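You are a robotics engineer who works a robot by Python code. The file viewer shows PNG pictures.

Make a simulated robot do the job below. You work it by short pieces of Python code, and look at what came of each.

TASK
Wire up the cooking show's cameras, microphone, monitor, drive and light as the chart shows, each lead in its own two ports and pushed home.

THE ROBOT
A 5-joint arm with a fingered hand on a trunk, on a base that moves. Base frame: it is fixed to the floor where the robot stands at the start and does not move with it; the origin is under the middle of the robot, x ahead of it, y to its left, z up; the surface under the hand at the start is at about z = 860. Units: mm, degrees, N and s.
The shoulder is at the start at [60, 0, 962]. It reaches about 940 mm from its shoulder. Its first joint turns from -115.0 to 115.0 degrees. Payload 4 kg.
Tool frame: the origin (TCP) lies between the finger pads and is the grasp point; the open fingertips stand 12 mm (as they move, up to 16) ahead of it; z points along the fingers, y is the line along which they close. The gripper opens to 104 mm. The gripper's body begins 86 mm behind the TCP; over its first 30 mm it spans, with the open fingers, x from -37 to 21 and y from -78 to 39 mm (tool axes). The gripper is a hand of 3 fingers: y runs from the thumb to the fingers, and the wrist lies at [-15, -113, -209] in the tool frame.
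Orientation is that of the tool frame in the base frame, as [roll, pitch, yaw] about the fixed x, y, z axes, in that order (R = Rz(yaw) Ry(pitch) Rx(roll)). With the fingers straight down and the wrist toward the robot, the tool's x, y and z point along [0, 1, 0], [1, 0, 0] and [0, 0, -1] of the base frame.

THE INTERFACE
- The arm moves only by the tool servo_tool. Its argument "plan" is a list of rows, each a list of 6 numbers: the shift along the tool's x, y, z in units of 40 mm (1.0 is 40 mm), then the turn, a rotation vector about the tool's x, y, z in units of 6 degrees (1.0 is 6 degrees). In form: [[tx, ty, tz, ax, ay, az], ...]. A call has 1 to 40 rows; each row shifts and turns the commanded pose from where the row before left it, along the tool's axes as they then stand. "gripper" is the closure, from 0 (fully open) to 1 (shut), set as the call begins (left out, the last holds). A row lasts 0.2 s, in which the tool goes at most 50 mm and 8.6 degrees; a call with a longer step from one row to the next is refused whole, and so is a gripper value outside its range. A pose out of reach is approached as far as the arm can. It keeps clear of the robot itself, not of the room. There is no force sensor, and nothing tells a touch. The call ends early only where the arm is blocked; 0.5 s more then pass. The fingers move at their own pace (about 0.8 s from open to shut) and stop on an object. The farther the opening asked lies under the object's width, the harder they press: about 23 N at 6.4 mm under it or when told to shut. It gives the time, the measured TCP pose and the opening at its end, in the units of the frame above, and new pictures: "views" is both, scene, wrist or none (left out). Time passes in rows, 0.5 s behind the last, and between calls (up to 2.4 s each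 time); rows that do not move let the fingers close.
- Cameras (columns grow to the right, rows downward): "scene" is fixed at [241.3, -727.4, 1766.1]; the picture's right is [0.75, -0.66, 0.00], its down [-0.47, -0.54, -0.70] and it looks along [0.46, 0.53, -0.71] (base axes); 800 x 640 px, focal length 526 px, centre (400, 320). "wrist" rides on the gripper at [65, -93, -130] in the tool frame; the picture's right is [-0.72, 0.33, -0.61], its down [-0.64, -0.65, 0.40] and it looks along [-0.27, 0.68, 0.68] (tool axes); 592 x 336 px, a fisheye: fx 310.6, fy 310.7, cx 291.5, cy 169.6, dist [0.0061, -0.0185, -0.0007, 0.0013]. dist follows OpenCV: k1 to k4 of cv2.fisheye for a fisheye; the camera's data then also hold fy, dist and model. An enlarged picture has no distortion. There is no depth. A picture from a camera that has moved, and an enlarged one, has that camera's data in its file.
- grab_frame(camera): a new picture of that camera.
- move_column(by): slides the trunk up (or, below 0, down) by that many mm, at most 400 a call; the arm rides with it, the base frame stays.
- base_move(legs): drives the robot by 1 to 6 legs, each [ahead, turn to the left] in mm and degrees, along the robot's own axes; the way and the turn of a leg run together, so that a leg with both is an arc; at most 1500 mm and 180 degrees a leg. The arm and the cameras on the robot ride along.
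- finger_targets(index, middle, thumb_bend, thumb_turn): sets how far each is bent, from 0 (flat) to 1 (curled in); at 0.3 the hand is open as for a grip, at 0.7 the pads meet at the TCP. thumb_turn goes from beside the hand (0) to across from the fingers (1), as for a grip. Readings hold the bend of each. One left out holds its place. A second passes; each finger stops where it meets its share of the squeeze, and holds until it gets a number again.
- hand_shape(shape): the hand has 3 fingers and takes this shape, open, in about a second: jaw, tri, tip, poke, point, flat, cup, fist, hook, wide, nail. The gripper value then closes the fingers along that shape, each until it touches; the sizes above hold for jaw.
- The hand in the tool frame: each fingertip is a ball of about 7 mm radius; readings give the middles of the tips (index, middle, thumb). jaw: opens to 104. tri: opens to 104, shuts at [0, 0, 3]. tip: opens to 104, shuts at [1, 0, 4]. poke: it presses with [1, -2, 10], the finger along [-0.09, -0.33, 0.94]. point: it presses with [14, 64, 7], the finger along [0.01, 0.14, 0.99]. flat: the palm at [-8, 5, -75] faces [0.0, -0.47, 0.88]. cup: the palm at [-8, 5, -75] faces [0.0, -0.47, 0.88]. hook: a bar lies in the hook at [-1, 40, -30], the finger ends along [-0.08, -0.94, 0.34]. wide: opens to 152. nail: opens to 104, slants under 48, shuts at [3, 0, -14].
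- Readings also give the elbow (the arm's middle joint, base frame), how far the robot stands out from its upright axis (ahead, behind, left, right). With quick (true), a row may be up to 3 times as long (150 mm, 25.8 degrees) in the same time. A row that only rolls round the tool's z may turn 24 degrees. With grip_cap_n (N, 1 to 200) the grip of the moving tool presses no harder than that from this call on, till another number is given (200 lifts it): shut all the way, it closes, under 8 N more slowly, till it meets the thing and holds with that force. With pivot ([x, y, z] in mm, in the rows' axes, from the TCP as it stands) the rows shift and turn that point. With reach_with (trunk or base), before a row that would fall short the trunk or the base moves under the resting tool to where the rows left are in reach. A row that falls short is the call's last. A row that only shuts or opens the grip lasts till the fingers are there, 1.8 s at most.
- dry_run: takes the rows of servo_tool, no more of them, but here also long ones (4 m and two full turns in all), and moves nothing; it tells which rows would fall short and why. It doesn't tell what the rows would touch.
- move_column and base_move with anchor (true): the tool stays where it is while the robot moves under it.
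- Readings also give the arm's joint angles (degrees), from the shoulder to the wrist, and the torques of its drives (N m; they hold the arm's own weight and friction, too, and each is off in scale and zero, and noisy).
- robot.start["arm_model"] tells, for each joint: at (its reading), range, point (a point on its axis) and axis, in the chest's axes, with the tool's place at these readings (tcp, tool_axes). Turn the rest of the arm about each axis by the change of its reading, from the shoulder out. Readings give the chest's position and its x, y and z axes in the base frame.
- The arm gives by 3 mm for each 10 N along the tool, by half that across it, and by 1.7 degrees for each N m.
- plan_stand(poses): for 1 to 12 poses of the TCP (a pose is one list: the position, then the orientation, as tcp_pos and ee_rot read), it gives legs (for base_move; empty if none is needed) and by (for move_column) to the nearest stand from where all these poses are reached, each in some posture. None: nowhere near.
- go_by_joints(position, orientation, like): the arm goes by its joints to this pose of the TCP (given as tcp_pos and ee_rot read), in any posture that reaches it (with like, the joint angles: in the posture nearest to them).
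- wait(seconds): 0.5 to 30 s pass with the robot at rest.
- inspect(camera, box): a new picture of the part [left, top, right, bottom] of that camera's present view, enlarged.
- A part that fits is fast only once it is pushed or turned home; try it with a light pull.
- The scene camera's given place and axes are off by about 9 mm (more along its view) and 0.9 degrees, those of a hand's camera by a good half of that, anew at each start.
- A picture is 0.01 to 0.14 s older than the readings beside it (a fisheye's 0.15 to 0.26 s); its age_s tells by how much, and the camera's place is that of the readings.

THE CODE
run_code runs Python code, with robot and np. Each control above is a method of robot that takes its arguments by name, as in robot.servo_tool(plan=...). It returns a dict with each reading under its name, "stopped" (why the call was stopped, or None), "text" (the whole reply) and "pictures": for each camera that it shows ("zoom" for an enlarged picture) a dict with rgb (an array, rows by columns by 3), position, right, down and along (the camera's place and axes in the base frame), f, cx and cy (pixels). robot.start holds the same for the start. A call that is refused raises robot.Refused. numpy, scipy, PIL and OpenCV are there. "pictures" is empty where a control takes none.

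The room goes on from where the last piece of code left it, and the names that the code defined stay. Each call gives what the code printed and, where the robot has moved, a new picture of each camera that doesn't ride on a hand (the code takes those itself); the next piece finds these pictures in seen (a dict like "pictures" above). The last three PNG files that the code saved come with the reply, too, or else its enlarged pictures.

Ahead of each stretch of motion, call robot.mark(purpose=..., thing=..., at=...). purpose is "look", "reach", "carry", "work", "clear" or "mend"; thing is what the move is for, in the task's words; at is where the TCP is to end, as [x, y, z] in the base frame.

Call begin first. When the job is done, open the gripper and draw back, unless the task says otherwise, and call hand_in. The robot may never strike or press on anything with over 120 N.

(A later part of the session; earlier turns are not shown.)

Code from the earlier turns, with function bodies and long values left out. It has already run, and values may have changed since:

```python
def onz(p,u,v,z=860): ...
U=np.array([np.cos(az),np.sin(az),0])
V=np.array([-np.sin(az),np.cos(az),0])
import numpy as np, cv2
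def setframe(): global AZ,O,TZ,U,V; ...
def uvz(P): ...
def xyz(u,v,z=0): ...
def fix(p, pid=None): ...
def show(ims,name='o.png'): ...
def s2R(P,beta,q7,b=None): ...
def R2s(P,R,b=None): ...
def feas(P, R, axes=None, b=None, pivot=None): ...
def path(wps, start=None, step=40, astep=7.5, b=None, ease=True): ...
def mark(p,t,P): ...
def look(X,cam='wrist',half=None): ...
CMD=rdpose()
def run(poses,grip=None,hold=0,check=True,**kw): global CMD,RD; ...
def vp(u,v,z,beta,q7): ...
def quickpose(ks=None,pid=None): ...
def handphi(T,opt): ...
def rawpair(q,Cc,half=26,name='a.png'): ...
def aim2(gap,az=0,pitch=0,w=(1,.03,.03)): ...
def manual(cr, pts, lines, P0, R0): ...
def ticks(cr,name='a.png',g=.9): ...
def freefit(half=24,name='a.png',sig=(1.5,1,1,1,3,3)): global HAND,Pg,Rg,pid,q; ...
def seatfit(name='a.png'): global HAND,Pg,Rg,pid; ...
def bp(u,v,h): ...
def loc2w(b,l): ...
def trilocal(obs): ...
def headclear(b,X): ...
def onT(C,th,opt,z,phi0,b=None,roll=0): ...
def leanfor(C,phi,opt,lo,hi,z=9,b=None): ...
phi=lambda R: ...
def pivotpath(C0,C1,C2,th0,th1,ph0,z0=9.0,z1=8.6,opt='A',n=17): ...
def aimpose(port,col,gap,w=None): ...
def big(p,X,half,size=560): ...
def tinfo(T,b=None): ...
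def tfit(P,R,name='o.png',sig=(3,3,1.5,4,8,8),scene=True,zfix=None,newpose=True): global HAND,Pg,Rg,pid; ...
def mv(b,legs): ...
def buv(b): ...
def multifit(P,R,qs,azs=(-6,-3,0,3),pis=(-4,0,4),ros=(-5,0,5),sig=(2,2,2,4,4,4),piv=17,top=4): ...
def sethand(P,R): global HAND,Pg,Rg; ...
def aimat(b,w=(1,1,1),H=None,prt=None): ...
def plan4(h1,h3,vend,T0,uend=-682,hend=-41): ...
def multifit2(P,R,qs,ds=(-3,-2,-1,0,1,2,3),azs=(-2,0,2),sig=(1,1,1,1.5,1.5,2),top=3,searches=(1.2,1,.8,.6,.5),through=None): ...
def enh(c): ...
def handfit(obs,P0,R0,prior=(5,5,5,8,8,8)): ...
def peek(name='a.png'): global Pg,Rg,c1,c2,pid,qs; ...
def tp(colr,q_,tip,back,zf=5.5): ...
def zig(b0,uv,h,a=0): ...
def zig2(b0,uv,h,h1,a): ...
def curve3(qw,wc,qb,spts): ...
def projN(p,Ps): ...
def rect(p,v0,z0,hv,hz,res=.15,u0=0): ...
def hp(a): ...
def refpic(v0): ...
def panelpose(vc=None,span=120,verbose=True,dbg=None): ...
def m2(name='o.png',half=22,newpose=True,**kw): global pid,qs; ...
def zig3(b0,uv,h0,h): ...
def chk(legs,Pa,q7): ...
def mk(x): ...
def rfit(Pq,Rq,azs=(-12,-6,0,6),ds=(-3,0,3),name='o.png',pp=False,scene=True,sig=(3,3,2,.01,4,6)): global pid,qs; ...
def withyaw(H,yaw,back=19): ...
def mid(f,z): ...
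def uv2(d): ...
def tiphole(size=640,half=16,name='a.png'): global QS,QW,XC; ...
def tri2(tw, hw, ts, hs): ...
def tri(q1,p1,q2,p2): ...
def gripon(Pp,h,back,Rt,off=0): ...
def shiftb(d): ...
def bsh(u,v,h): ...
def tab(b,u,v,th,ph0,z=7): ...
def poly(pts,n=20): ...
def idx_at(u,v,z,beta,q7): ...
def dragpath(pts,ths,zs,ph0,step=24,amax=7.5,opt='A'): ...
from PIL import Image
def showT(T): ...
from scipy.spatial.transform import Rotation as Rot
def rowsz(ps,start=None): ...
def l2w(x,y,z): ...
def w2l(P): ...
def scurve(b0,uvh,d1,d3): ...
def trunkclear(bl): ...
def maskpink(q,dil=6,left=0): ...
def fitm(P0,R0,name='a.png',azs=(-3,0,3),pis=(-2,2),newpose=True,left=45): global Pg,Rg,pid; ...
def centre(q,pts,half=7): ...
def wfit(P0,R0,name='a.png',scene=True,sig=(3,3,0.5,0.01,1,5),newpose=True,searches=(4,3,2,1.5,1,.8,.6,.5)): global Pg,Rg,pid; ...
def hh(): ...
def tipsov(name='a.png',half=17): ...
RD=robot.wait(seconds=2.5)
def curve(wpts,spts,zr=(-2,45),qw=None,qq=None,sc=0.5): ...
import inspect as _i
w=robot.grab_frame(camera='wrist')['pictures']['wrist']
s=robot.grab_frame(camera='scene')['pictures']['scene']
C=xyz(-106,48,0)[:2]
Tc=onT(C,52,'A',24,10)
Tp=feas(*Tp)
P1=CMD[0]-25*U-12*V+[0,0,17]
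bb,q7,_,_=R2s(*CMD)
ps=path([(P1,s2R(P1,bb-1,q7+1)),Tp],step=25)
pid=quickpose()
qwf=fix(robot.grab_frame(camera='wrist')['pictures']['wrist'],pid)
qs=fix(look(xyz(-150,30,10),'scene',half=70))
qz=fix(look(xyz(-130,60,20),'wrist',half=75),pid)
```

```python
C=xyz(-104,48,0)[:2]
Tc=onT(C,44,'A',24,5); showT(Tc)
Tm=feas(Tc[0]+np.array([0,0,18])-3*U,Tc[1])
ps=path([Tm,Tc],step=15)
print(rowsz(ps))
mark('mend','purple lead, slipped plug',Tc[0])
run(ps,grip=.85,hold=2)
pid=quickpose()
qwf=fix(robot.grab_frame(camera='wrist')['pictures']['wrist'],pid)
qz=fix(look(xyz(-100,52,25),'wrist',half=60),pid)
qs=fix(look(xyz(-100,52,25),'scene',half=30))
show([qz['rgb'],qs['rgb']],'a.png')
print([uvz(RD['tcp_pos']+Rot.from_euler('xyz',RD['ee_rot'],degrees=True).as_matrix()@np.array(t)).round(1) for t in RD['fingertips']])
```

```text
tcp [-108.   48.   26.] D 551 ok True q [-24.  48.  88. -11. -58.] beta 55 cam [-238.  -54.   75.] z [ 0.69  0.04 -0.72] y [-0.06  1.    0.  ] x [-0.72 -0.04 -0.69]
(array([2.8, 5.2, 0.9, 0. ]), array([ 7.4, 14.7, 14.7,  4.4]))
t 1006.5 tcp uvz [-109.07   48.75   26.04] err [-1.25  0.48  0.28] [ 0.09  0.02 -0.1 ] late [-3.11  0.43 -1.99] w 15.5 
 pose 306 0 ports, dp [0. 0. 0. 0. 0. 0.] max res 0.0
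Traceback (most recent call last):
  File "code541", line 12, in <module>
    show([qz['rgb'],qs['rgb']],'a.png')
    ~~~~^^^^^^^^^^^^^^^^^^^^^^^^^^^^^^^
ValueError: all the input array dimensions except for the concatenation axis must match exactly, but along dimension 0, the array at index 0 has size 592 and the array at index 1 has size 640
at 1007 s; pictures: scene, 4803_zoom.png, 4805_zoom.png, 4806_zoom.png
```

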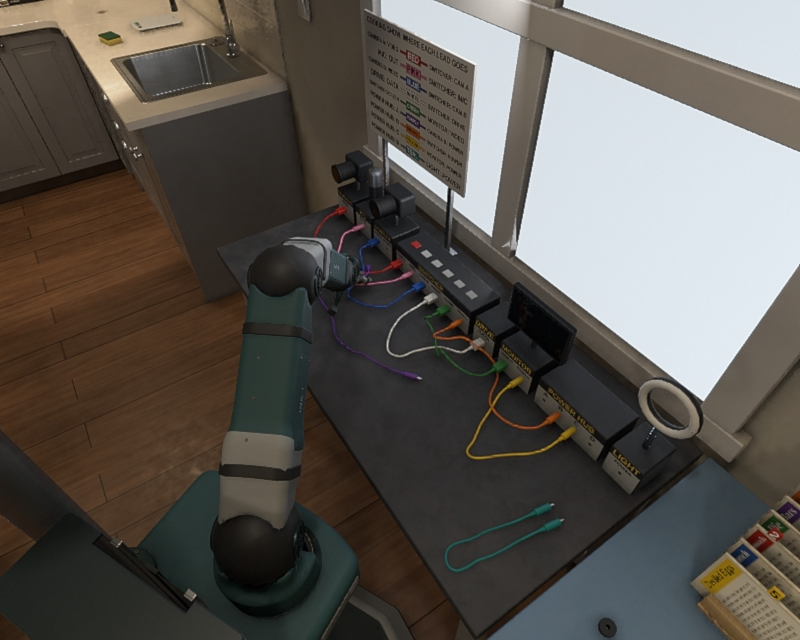

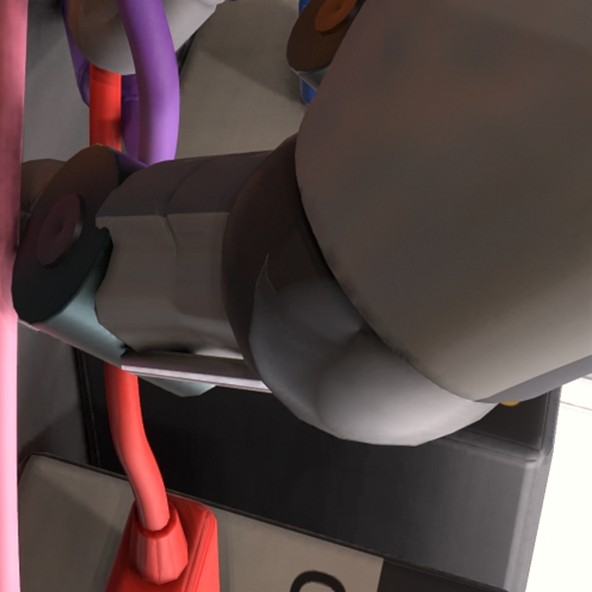

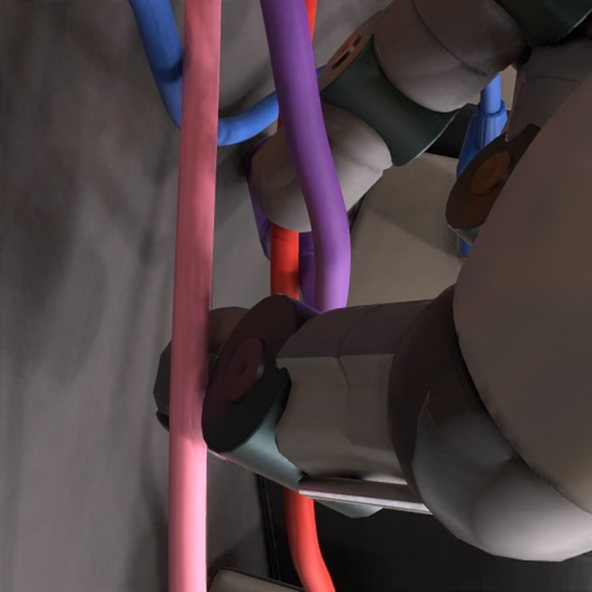

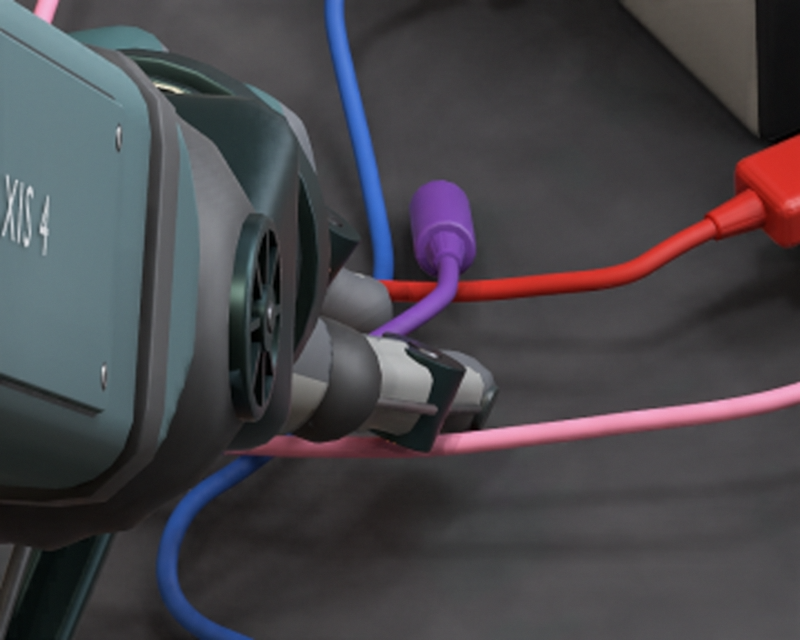

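```python
mark('mend','purple lead, slipped plug',CMD[0]+[0,0,40]-25*U)
run([CMD],grip=1.0,hold=1,grip_cap_n=10)
print(np.round(RD['fingertips'],1))
T1=feas(CMD[0]+np.array([0,0,30])-4*U,CMD[1]); T2=feas(CMD[0]+np.array([0,0,42])-25*U-12*V,CMD[1])
run(path([T1,T2],step=12),hold=2)
pid=quickpose()
qwf=fix(robot.grab_frame(camera='wrist')['pictures']['wrist'],pid)
Image.fromarray(qwf['rgb']).resize((1184,672),Image.LANCZOS).save('b.png')
qs=fix(look(xyz(-110,45,45),'scene',half=45))
Image.fromarray(qs['rgb']).save('a.png'); print(np.round(RD['fingertips'],1))
```

```text
t 1007.9 tcp uvz [-109.07   48.75   26.14] err [-1.26  0.48  0.38] [ 0.08  0.01 -0.1 ] late [-3.02  0.45 -2.09] w 0.1 
[[  0.7   5.3   5.2]
 [ -8.   -3.7 -48.4]
 [ -0.6  -3.    3.6]]
t 1010.3 tcp uvz [-132.03   36.22   68.91] err [ 0.78 -0.04  1.14] [ 0.07 -0.03 -0.14] late [-0.62  0.22 -0.73] w 0.1 
 pose 307 1 ports, dp [ 0.24 -0.01  0.8   0.01 -0.03 -0.  ] max res 0.1
[[  3.5   4.8   4.8]
 [ -9.   -2.2 -58.4]
 [  1.3  -2.    4.7]]
at 1010 s; pictures: scene, b.png, a.png
```

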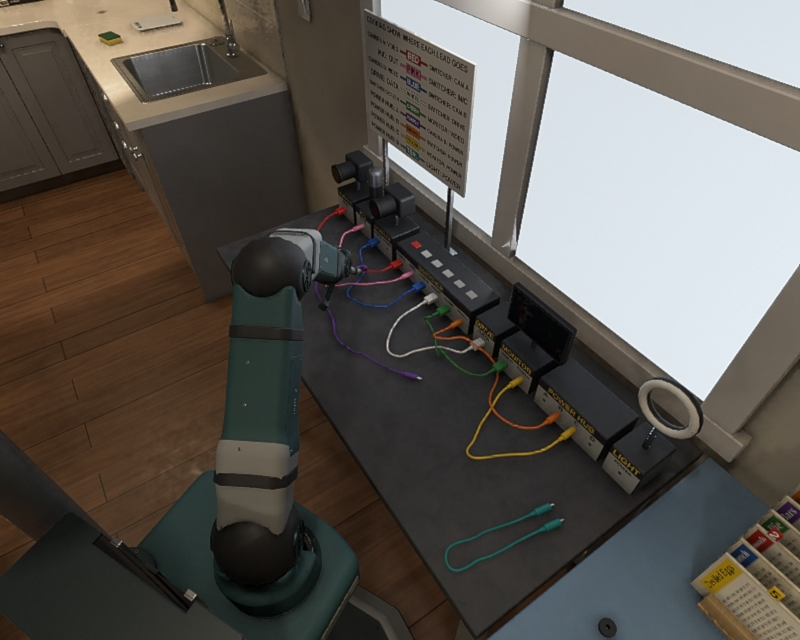

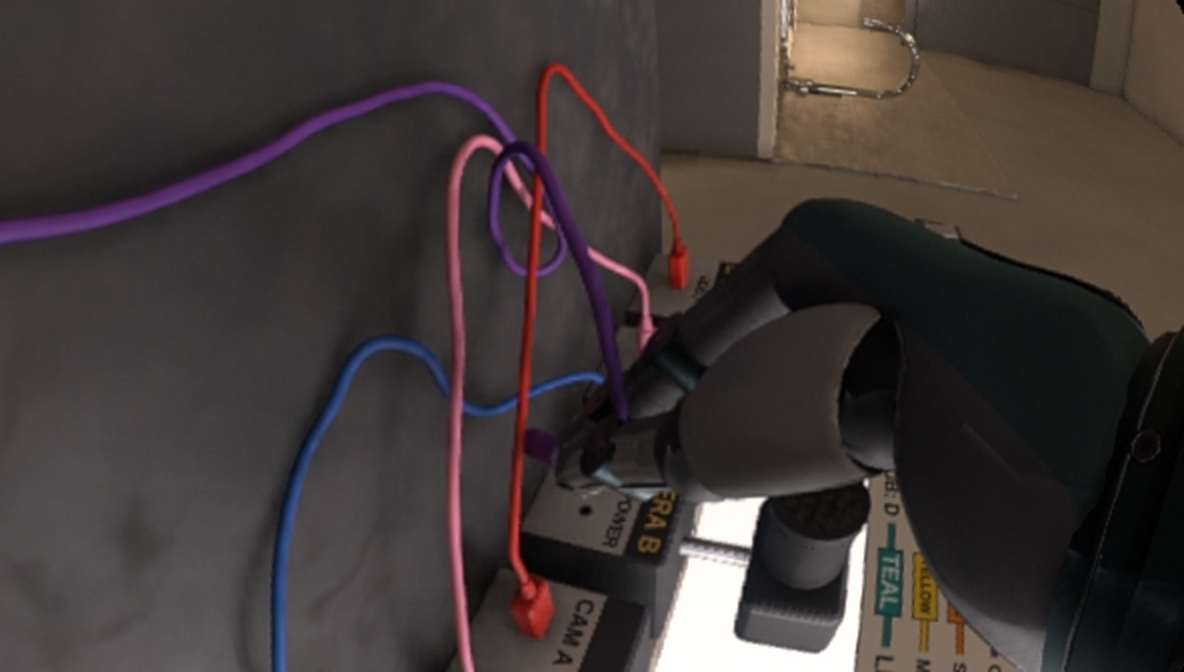

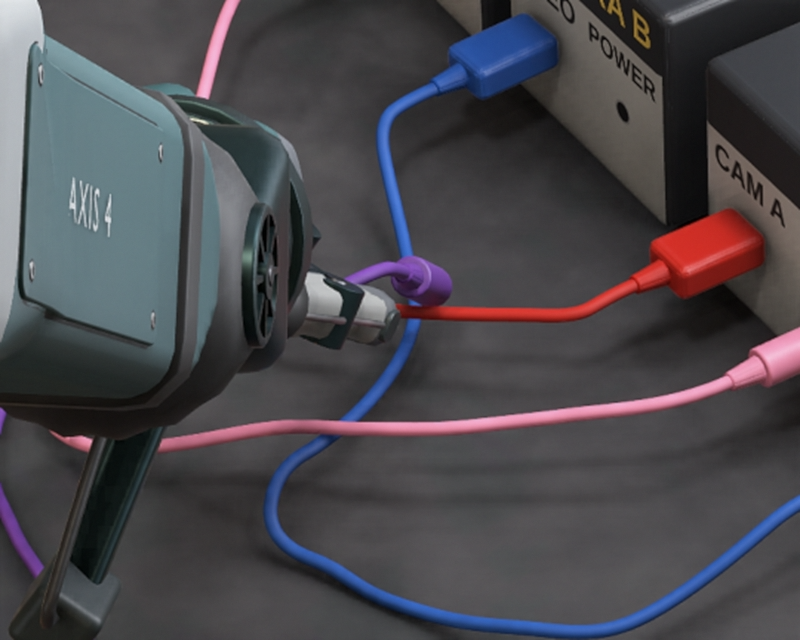

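```python
qz=fix(look(xyz(-95,60,35),'wrist',half=40),pid)
qs=fix(look(xyz(-100,55,40),'scene',half=15))
def show2(ims,name):
    h=min(i.shape[0] for i in ims)
    out=[np.array(Image.fromarray(i).resize((int(i.shape[1]*h/i.shape[0]),h),Image.LANCZOS)) for i in ims]
    Image.fromarray(np.hstack(out)).save(name)
Image.fromarray(qz['rgb']).save('b.png'); Image.fromarray(qs['rgb']).save('a.png')
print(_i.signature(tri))
```

```text
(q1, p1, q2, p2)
at 1010 s; pictures: b.png, a.png
```

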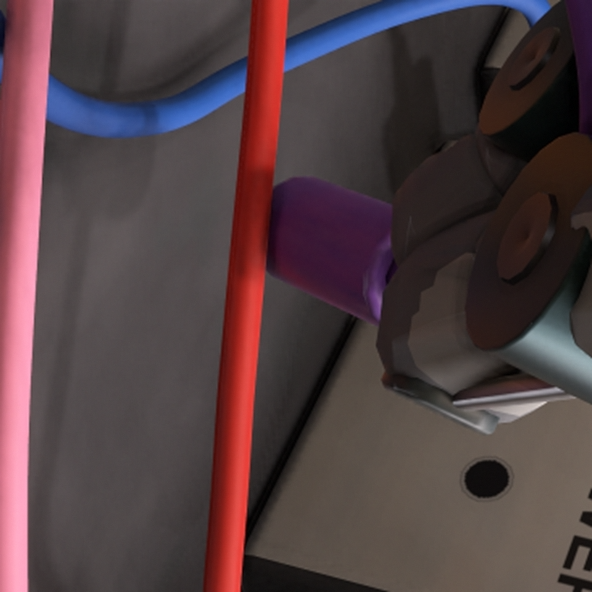

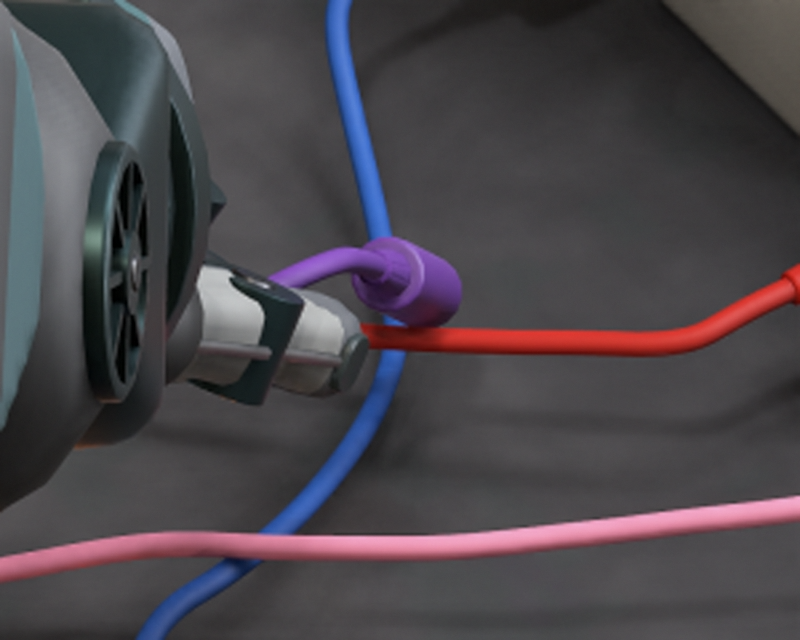

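```python
print(uvz(tri(qz,(285,225),qs,(430,295))[0]) if isinstance(tri(qz,(285,225),qs,(430,295)),tuple) else uvz(tri(qz,(285,225),qs,(430,295))))
bb,q7,_,_=R2s(*CMD); print(bb,q7)
w1=vp(-131,36,98,bb,q7); w2=vp(-190,20,104,bb-1,q7+1); w3=vp(-238,14,84,bb-2,q7+3)
for w in (w1,w2,w3): print(tinfo(w),handphi(w,'A'))
mark('mend','purple lead, slipped plug',w3[0])
run(path([w1,w2,w3],step=18),hold=3)
pid=quickpose()
qwf=fix(robot.grab_frame(camera='wrist')['pictures']['wrist'],pid)
Image.fromarray(qwf['rgb']).resize((1184,672),Image.LANCZOS).save('b.png')
qs=fix(look(xyz(-205,25,40),'scene',half=45))
Image.fromarray(qs['rgb']).save('a.png'); print(np.round(RD['fingertips'],1))
```

```text
[-84.3   75.8   24.88]
54.928350634275965 -57.49981621258908
tcp [-131.   36.   98.] D 528 ok True q [-24.  37.  94.  -6. -57.] beta 55 cam [-260.  -67.  148.] 4.031088638672202
tcp [-190.   20.  104.] D 483 ok True q [-28.  30. 105.  -9. -56.] beta 54 cam [-313.  -89.  157.] 6.594725921360151
tcp [-238.   14.   84.] D 452 ok True q [-31.  28. 112. -12. -54.] beta 53 cam [-356.  -99.  141.] 8.60305690771824
t 1012.8 tcp uvz [-237.77   14.35   83.56] err [ 0.23  0.35 -0.44] [ 0.12 -0.11  0.08] late [ 1.03  0.53 -2.08] w 0.1 
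 pose 308 1 ports, dp [ 0.41 -0.85  0.25 -0.01 -0.02 -0.06] max res 0.1
[[  3.5   4.8   4.8]
 [ -9.   -2.2 -58.4]
 [  1.   -0.6   4.3]]
at 1013 s; pictures: scene, b.png, a.png
```

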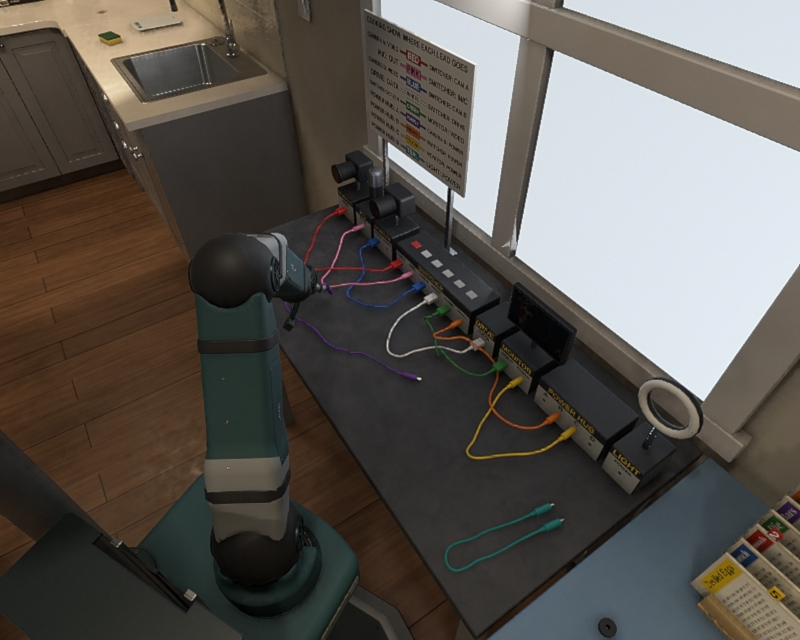

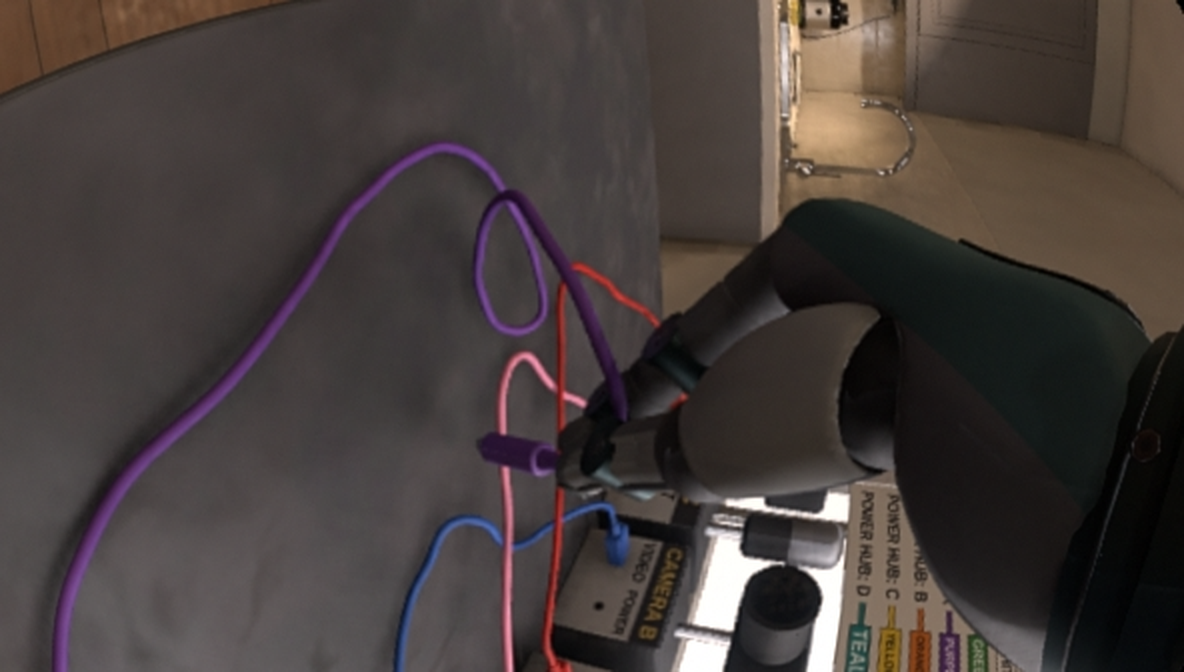

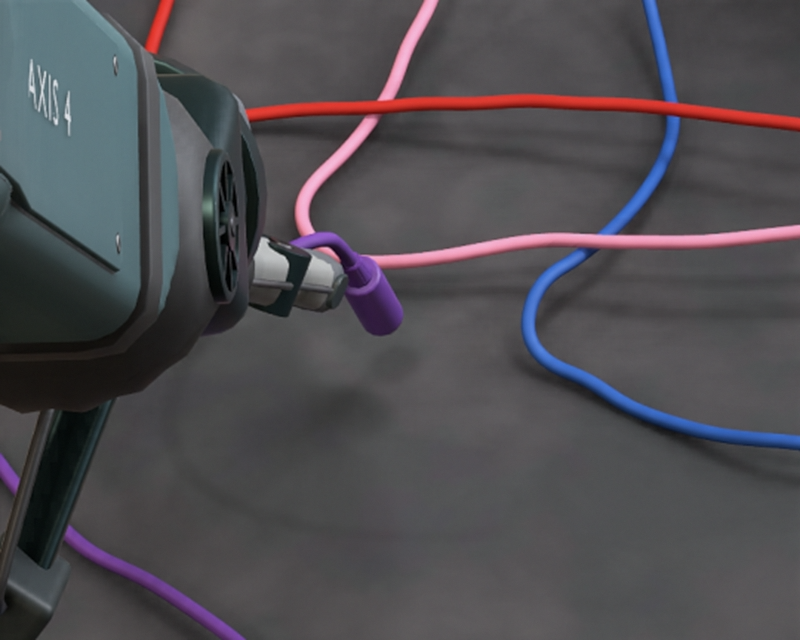

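```python
for p in [(62,660),(70,580),(100,520),(140,465),(200,410),(250,355),(300,290),(340,225),(390,175),(440,148),(480,160),(505,195),(535,250),(543,300),(520,332),(490,315),(478,265)]:
    print(p,uvz(onz(qwf,p[0]/2,p[1]/2,TZ+2.5)).round(),end=' ')
print()
print('pink',[uvz(onz(qwf,p[0]/2,p[1]/2,TZ+2.5)).round() for p in [(503,390),(522,356),(550,385)]])
print('blue',[uvz(onz(qwf,p[0]/2,p[1]/2,TZ+2.5)).round() for p in [(400,660),(410,600),(430,560),(445,528),(470,520),(495,535)]])
print('blue s',[uvz(onz(qs,*p,TZ+2.5)).round() for p in [(750,440),(650,415),(580,375),(535,350),(527,315),(545,280),(590,250)]])
def T3(a,b):
    r=tri(qwf,(a[0]/2,a[1]/2),qs,b); return uvz(r[0] if isinstance(r,tuple) else r).round(1)
n=T3((490,447),(385,320)); r=T3((541,459),(362,275)); print(n,r,n-r)
qs2=fix(look(xyz(-230,-130,0),'scene',half=110)); Image.fromarray(qs2['rgb']).save('a.png')
```

```text
(62, 660) [-247.  -77.    2.] (70, 580) [-261.  -68.    2.] (100, 520) [-267.  -58.    2.] (140, 465) [-272.  -46.    2.] (200, 410) [-274.  -29.    2.] (250, 355) [-278.  -12.    2.] (300, 290) [-285.   10.    2.] (340, 225) [-295.   32.    2.] (390, 175) [-301.   60.    2.] (440, 148) [-300.   91.    2.] (480, 160) [-288.  117.    2.] (505, 195) [-268.  132.    2.] (535, 250) [-232.  152.    2.] (543, 300) [-203.  152.    2.] (520, 332) [-202.  123.    2.] (490, 315) [-224.  100.    2.] (478, 265) [-249.   99.    2.] 
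pink [array([-185.,   98.,    2.]), array([-189.,  121.,    2.]), array([-153.,  145.,    2.])]
blue [array([-136.,   -9.,    2.]), array([-153.,    5.,    2.]), array([-157.,   21.,    2.]), array([-160.,   35.,    2.]), array([-148.,   51.,    2.]), array([-121.,   65.,    2.])]
blue s [array([-132.,  -32.,    2.]), array([-150.,   -8.,    2.]), array([-158.,   17.,    2.]), array([-163.,   32.,    2.]), array([-158.,   46.,    2.]), array([-146.,   56.,    2.]), array([-130.,   60.,    2.])]
[-202.5   43.2   27.2] [-210.4   35.2   53.4] [  7.9   8.  -26.2]
at 1013 s; pictures: a.png
```

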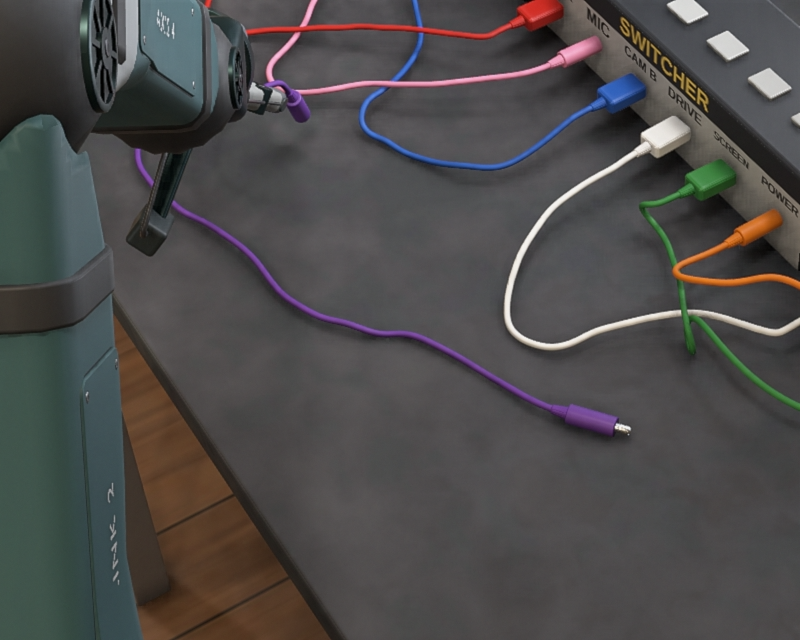

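```python
bb,q7,_,_=R2s(*CMD)
w1=vp(-212,-26,64,bb,q7); w2=vp(-232,-10,44,bb,q7); w3=vp(-246,8,24,bb,q7); w4=vp(-249,11,14,bb,q7)
for w in (w1,w2,w3,w4): print(tinfo(w),handphi(w,'A'))
mark('mend','purple lead, slipped plug',w4[0])
run(path([w1,w2,w3,w4],step=11),hold=3)
pid=quickpose()
qwf=fix(robot.grab_frame(camera='wrist')['pictures']['wrist'],pid)
Image.fromarray(qwf['rgb']).resize((1184,672),Image.LANCZOS).save('b.png')
qs=fix(look(xyz(-205,5,10),'scene',half=45))
Image.fromarray(qs['rgb']).save('a.png'); print(np.round(RD['fingertips'],1))
```

```text
tcp [-212.  -26.   64.] D 434 ok True q [-27.  28. 115. -17. -55.] beta 53 cam [-337. -130.  121.] 4.472532254955752
tcp [-232.  -10.   44.] D 434 ok True q [-29.  31. 115. -19. -55.] beta 53 cam [-353. -120.  101.] 6.905828704551112
tcp [-246.    8.   24.] D 442 ok True q [-31.  34. 114. -21. -55.] beta 53 cam [-363. -106.   81.] 8.93949686245682
tcp [-249.   11.   14.] D 443 ok True q [-32.  36. 113. -22. -55.] beta 53 cam [-365. -104.   71.] 9.327142907038251
t 1015.9 tcp uvz [-248.      9.47   14.47] err [ 1.   -1.53  0.47] [ 0.01  0.07 -0.13] late [ 0.62 -1.05 -1.46] w 0.1 
 pose 309 1 ports, dp [-0.05  0.3   0.76  0.01 -0.05  0.02] max res 0.1
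[[  3.5   4.8   4.8]
 [ -9.   -2.2 -58.4]
 [  1.   -0.6   4.3]]
at 1016 s; pictures: scene, b.png, a.png
```

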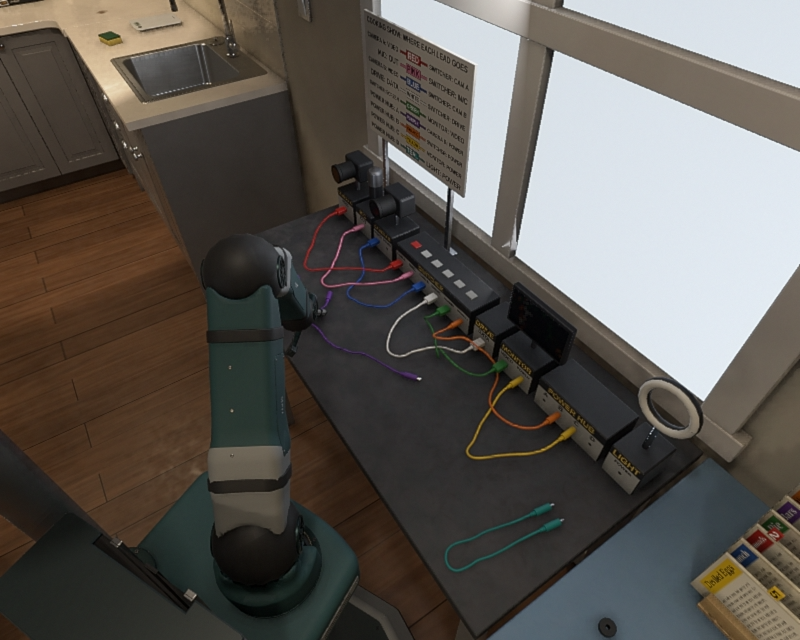

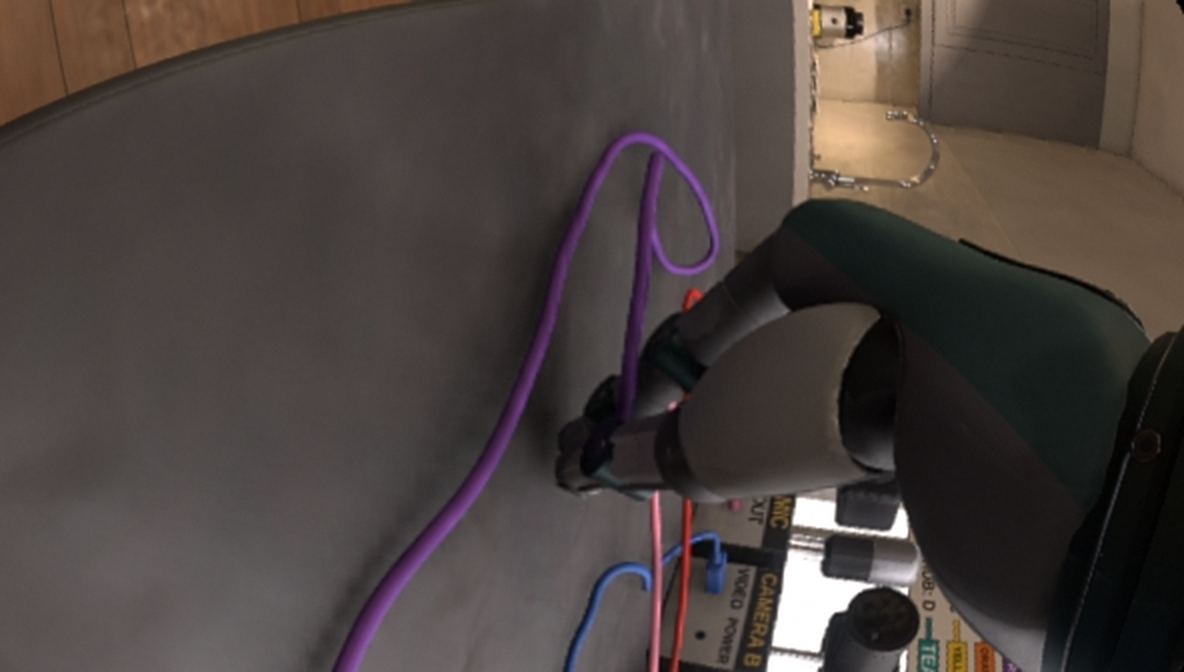

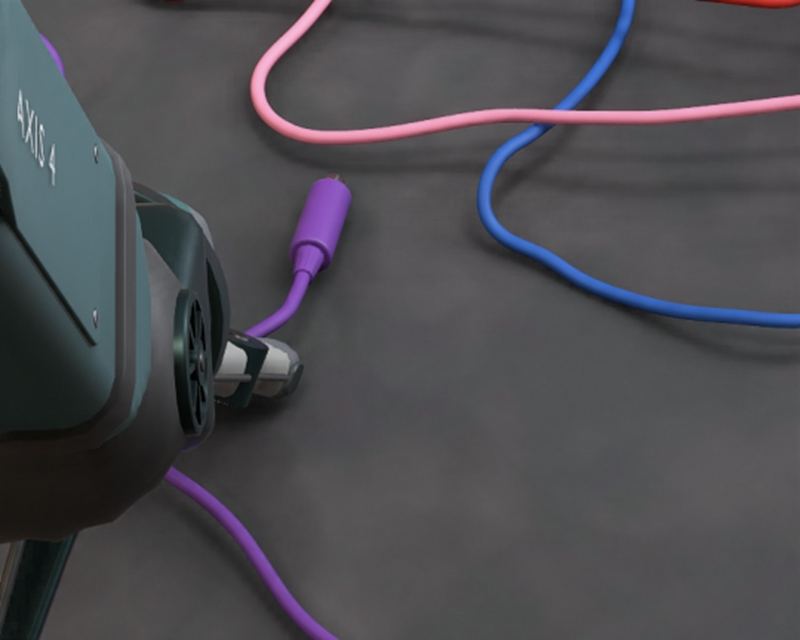

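```python
ws=[onT(xyz(u,v,0)[:2],ln,'A',z,ph) for u,v,z,ln,ph in [(-241,-15,15,37,0),(-236,-48,16,24,-15),(-233,-80,16,10,-30)]]
for w in ws: print(tinfo(w),handphi(w,'A'))
ps=path(ws,step=14,astep=5); print(rowsz(ps))
mark('mend','purple lead, slipped plug',ws[-1][0])
run(ps,hold=3)
pid=quickpose()
qwf=fix(robot.grab_frame(camera='wrist')['pictures']['wrist'],pid)
Image.fromarray(qwf['rgb']).resize((1184,672),Image.LANCZOS).save('b.png')
qs=fix(look(xyz(-215,-50,10),'scene',half=55))
Image.fromarray(qs['rgb']).save('a.png'); print(np.round(RD['fingertips'],1))
```

```text
tcp [-245.  -15.   17.] D 432 ok True q [-30.  33. 116. -19. -51.] beta 50 cam [-364. -121.   83.] 5.539121685165043
tcp [-239.  -47.   19.] D 435 ok True q [-26.  31. 115.  -9. -36.] beta 43 cam [-362. -125.  112.] -7.912480114677749
tcp [-235.  -79.   20.] D 431 ok True q [-23.  29. 116.  -3. -16.] beta 38 cam [-353. -123.  137.] -27.008012167998316
(array([1.3, 2.7, 4.4, 4.7, 4.7, 4.7, 4.7, 4.7, 4.7, 4.7, 4.7, 1.4]), array([ 6.6, 13.2, 12.1,  8.6,  8.2,  7.7,  7.1,  6.6,  6.3,  6.3,  6.3,  1.9]))
t 1019.0 tcp uvz [-235.46  -78.16   20.57] err [-0.76  0.42  0.99] [ 0.16 -0.21  0.03] late [-0.75  0.03  0.43] w 0.1 
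 pose 310 0 ports, dp [0. 0. 0. 0. 0. 0.] max res 0.0
[[  3.5   4.8   4.8]
 [ -9.   -2.2 -58.4]
 [  1.   -0.6   4.3]]
at 1019 s; pictures: scene, b.png, a.png
```

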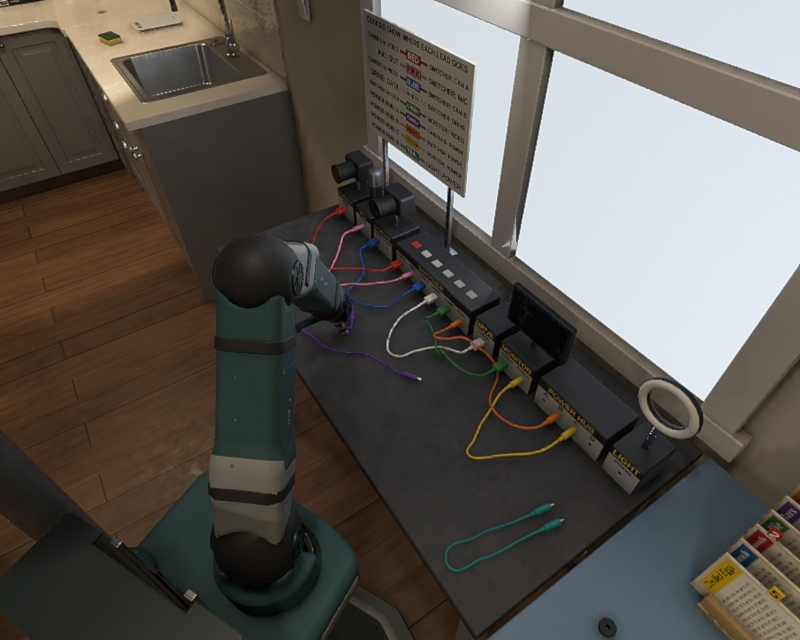

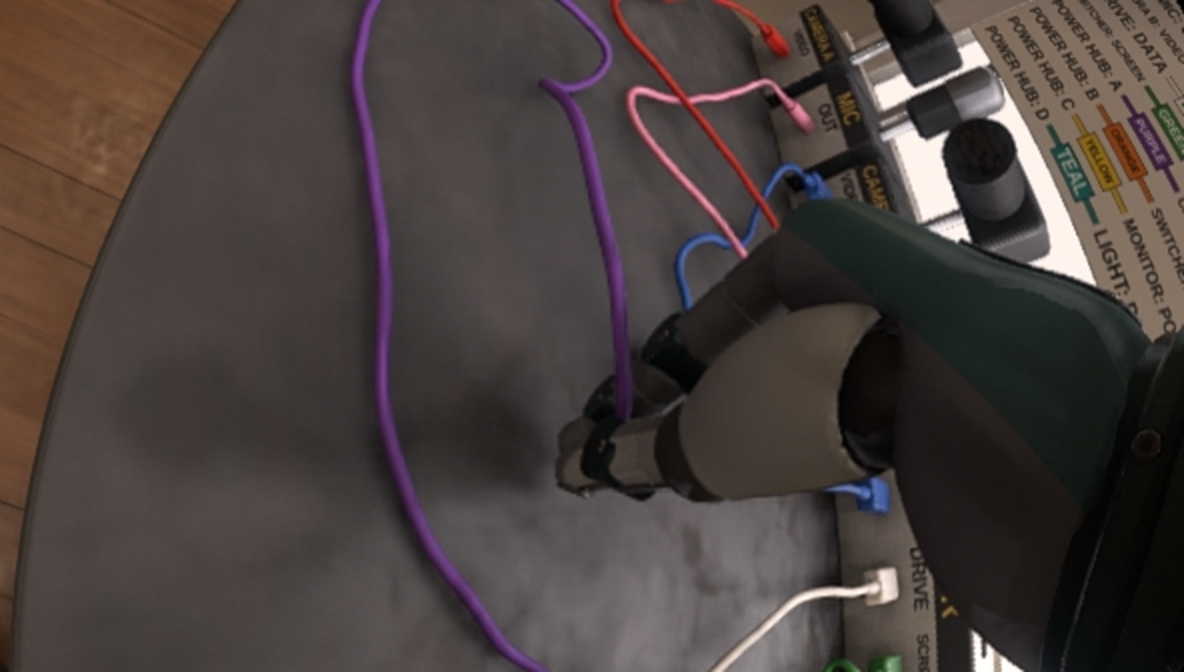

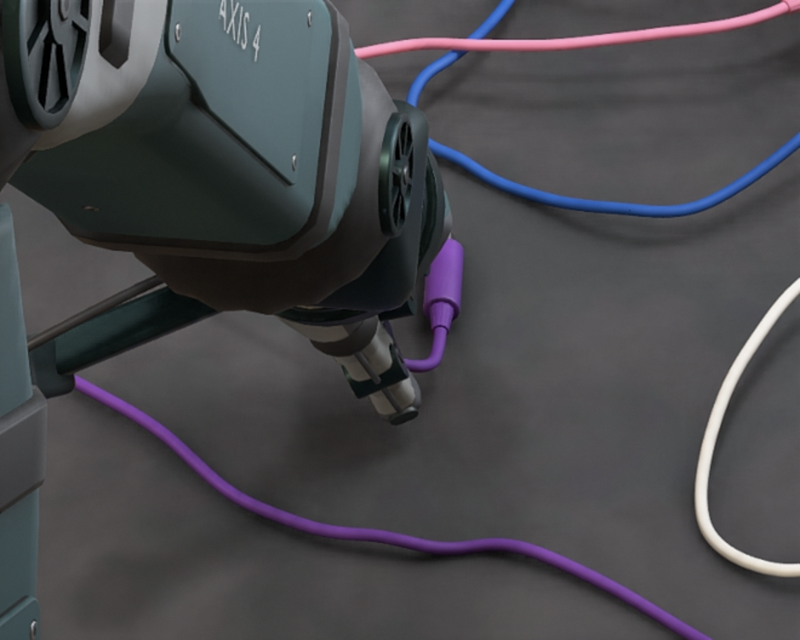

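```python
Pq=onz(qs,447,243,TZ+6); Pr=onz(qs,442,305,TZ+10); print(uvz(Pq).round(),uvz(Pr).round())
ws=[onT(xyz(u,v,0)[:2],ln,'A',z,ph) for u,v,z,ln,ph in [(-246,-58,15,6,-30),(-252,-30,13,2,-33)]]
for w in ws: print(tinfo(w),handphi(w,'A'))
ps=path(ws,step=11,astep=5); print(rowsz(ps))
mark('mend','purple lead, slipped plug',ws[-1][0])
run(ps,hold=2)
pid=quickpose()
qwf=fix(robot.grab_frame(camera='wrist')['pictures']['wrist'],pid)
Image.fromarray(qwf['rgb']).resize((1184,672),Image.LANCZOS).save('b.png')
qs=fix(look(xyz(-215,-30,10),'scene',half=55))
Image.fromarray(qs['rgb']).save('a.png'); print(np.round(RD['fingertips'],1))
```

```text
[-182.  -22.    6.] [-199.  -49.   10.]
tcp [-247.  -57.   19.] D 443 ok True q [-25.  30. 114.  -1. -10.] beta 37 cam [-361.  -99.  142.] -30.057688529053337
tcp [-253.  -29.   17.] D 462 ok True q [-27.  32. 109.   1.  -3.] beta 37 cam [-362.  -69.  145.] -33.56468503164271
(array([0.9, 1.8, 1.8, 1.8, 1.7, 1.7, 0.5]), array([4.6, 9.3, 9.3, 9.3, 9.3, 9.3, 2.8]))
t 1021.3 tcp uvz [-253.74  -27.54   17.76] err [-0.65  1.14  0.91] [ 0.07  0.02 -0.01] late [-0.68  1.13 -0.78] w 0.1 
 pose 311 0 ports, dp [0. 0. 0. 0. 0. 0.] max res 0.0
[[  3.5   4.8   4.8]
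 [ -9.   -2.2 -58.4]
 [  1.1  -2.3   3.8]]
at 1021 s; pictures: scene, b.png, a.png
```

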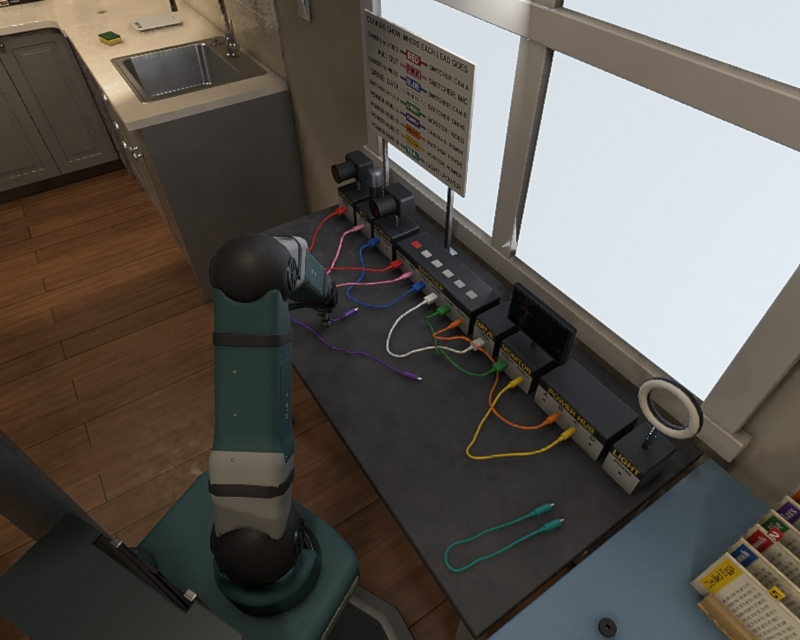

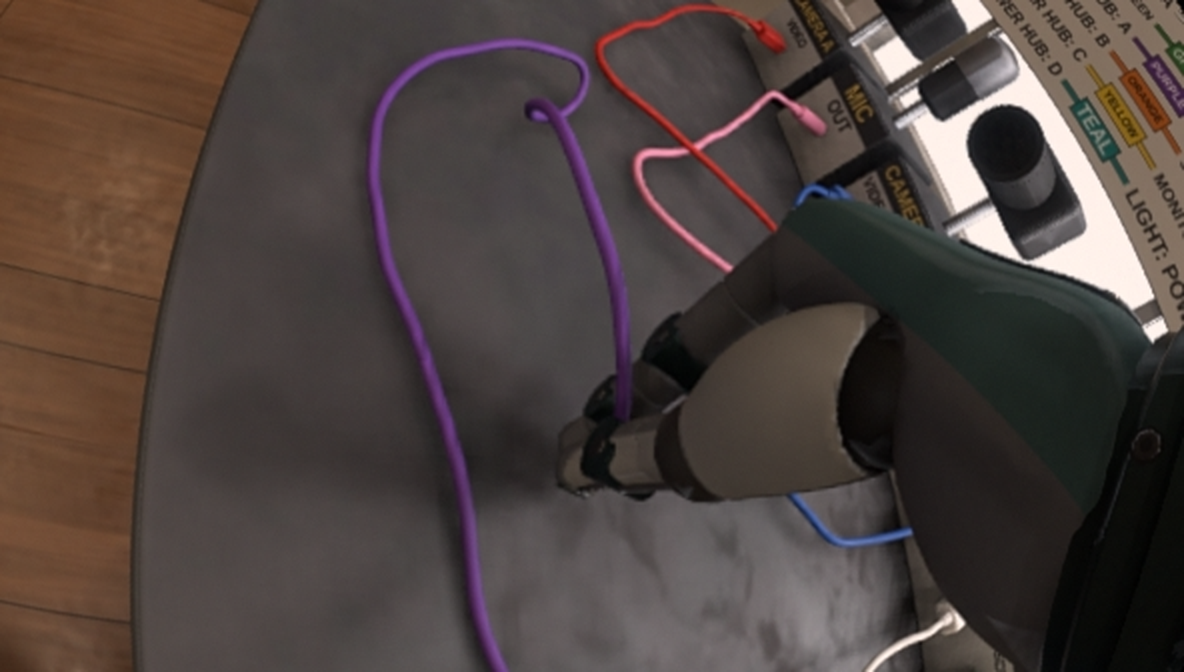

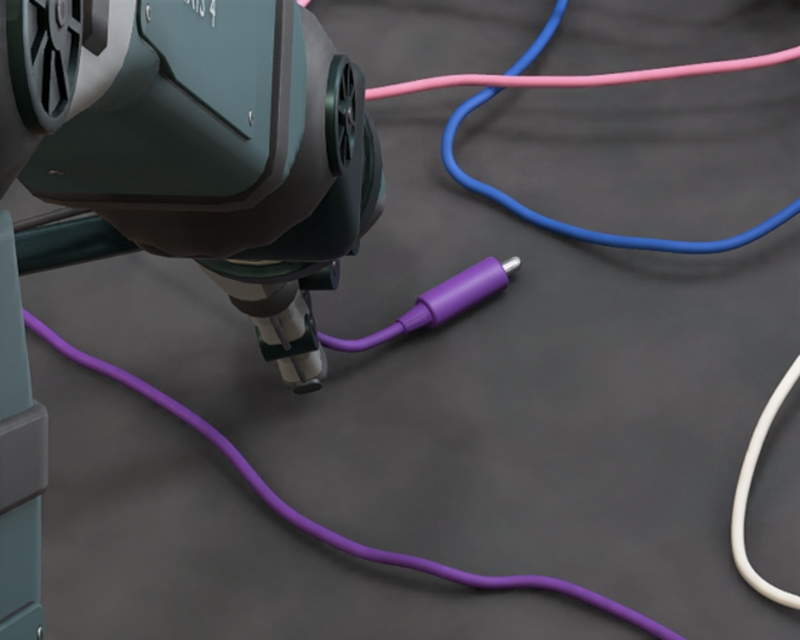

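```python
G0=onT(xyz(-197,-30,0)[:2],48,'A',40,5)
w1=feas(CMD[0]+[0,0,26],CMD[1])
mark('reach','purple lead, plug for camera B power',G0[0])
run([CMD],grip=.76,hold=1)
ps=path([w1,G0],step=18,astep=7.5); print(rowsz(ps))
run(ps,hold=2)
pid=quickpose()
qwf=fix(robot.grab_frame(camera='wrist')['pictures']['wrist'],pid)
Image.fromarray(qwf['rgb']).resize((1184,672),Image.LANCZOS).save('b.png')
qs=fix(look(xyz(-190,-30,10),'scene',half=55))
Image.fromarray(qs['rgb']).save('a.png'); print(tinfo(CMD))
```

```text
t 1022.4 tcp uvz [-253.72  -27.5    17.88] err [-0.64  1.18  1.04] [ 0.08  0.01 -0.  ] late [-0.66  1.16 -0.85] w 27.7 
(array([0. , 2.8, 7.1, 7.1, 7.1, 7.1, 7.1, 7.1, 7.1, 7.1, 2.1]), array([ 8.5, 15.2,  6.4,  6. ,  6. ,  6. ,  6. ,  6. ,  6. ,  6. ,  1.8]))
t 1025.1 tcp uvz [-201.55  -28.49   40.85] err [-0.62  1.54 -0.64] [ 0.44 -0.01 -0.08] late [-1.25  0.65 -1.08] w 28.1 
 pose 312 0 ports, dp [0. 0. 0. 0. 0. 0.] max res 0.0
tcp [-201.  -30.   41.] D 423 ok True q [-26.  32. 118. -28. -62.] beta 58 cam [-326. -142.   81.]
at 1025 s; pictures: scene, b.png, a.png
```

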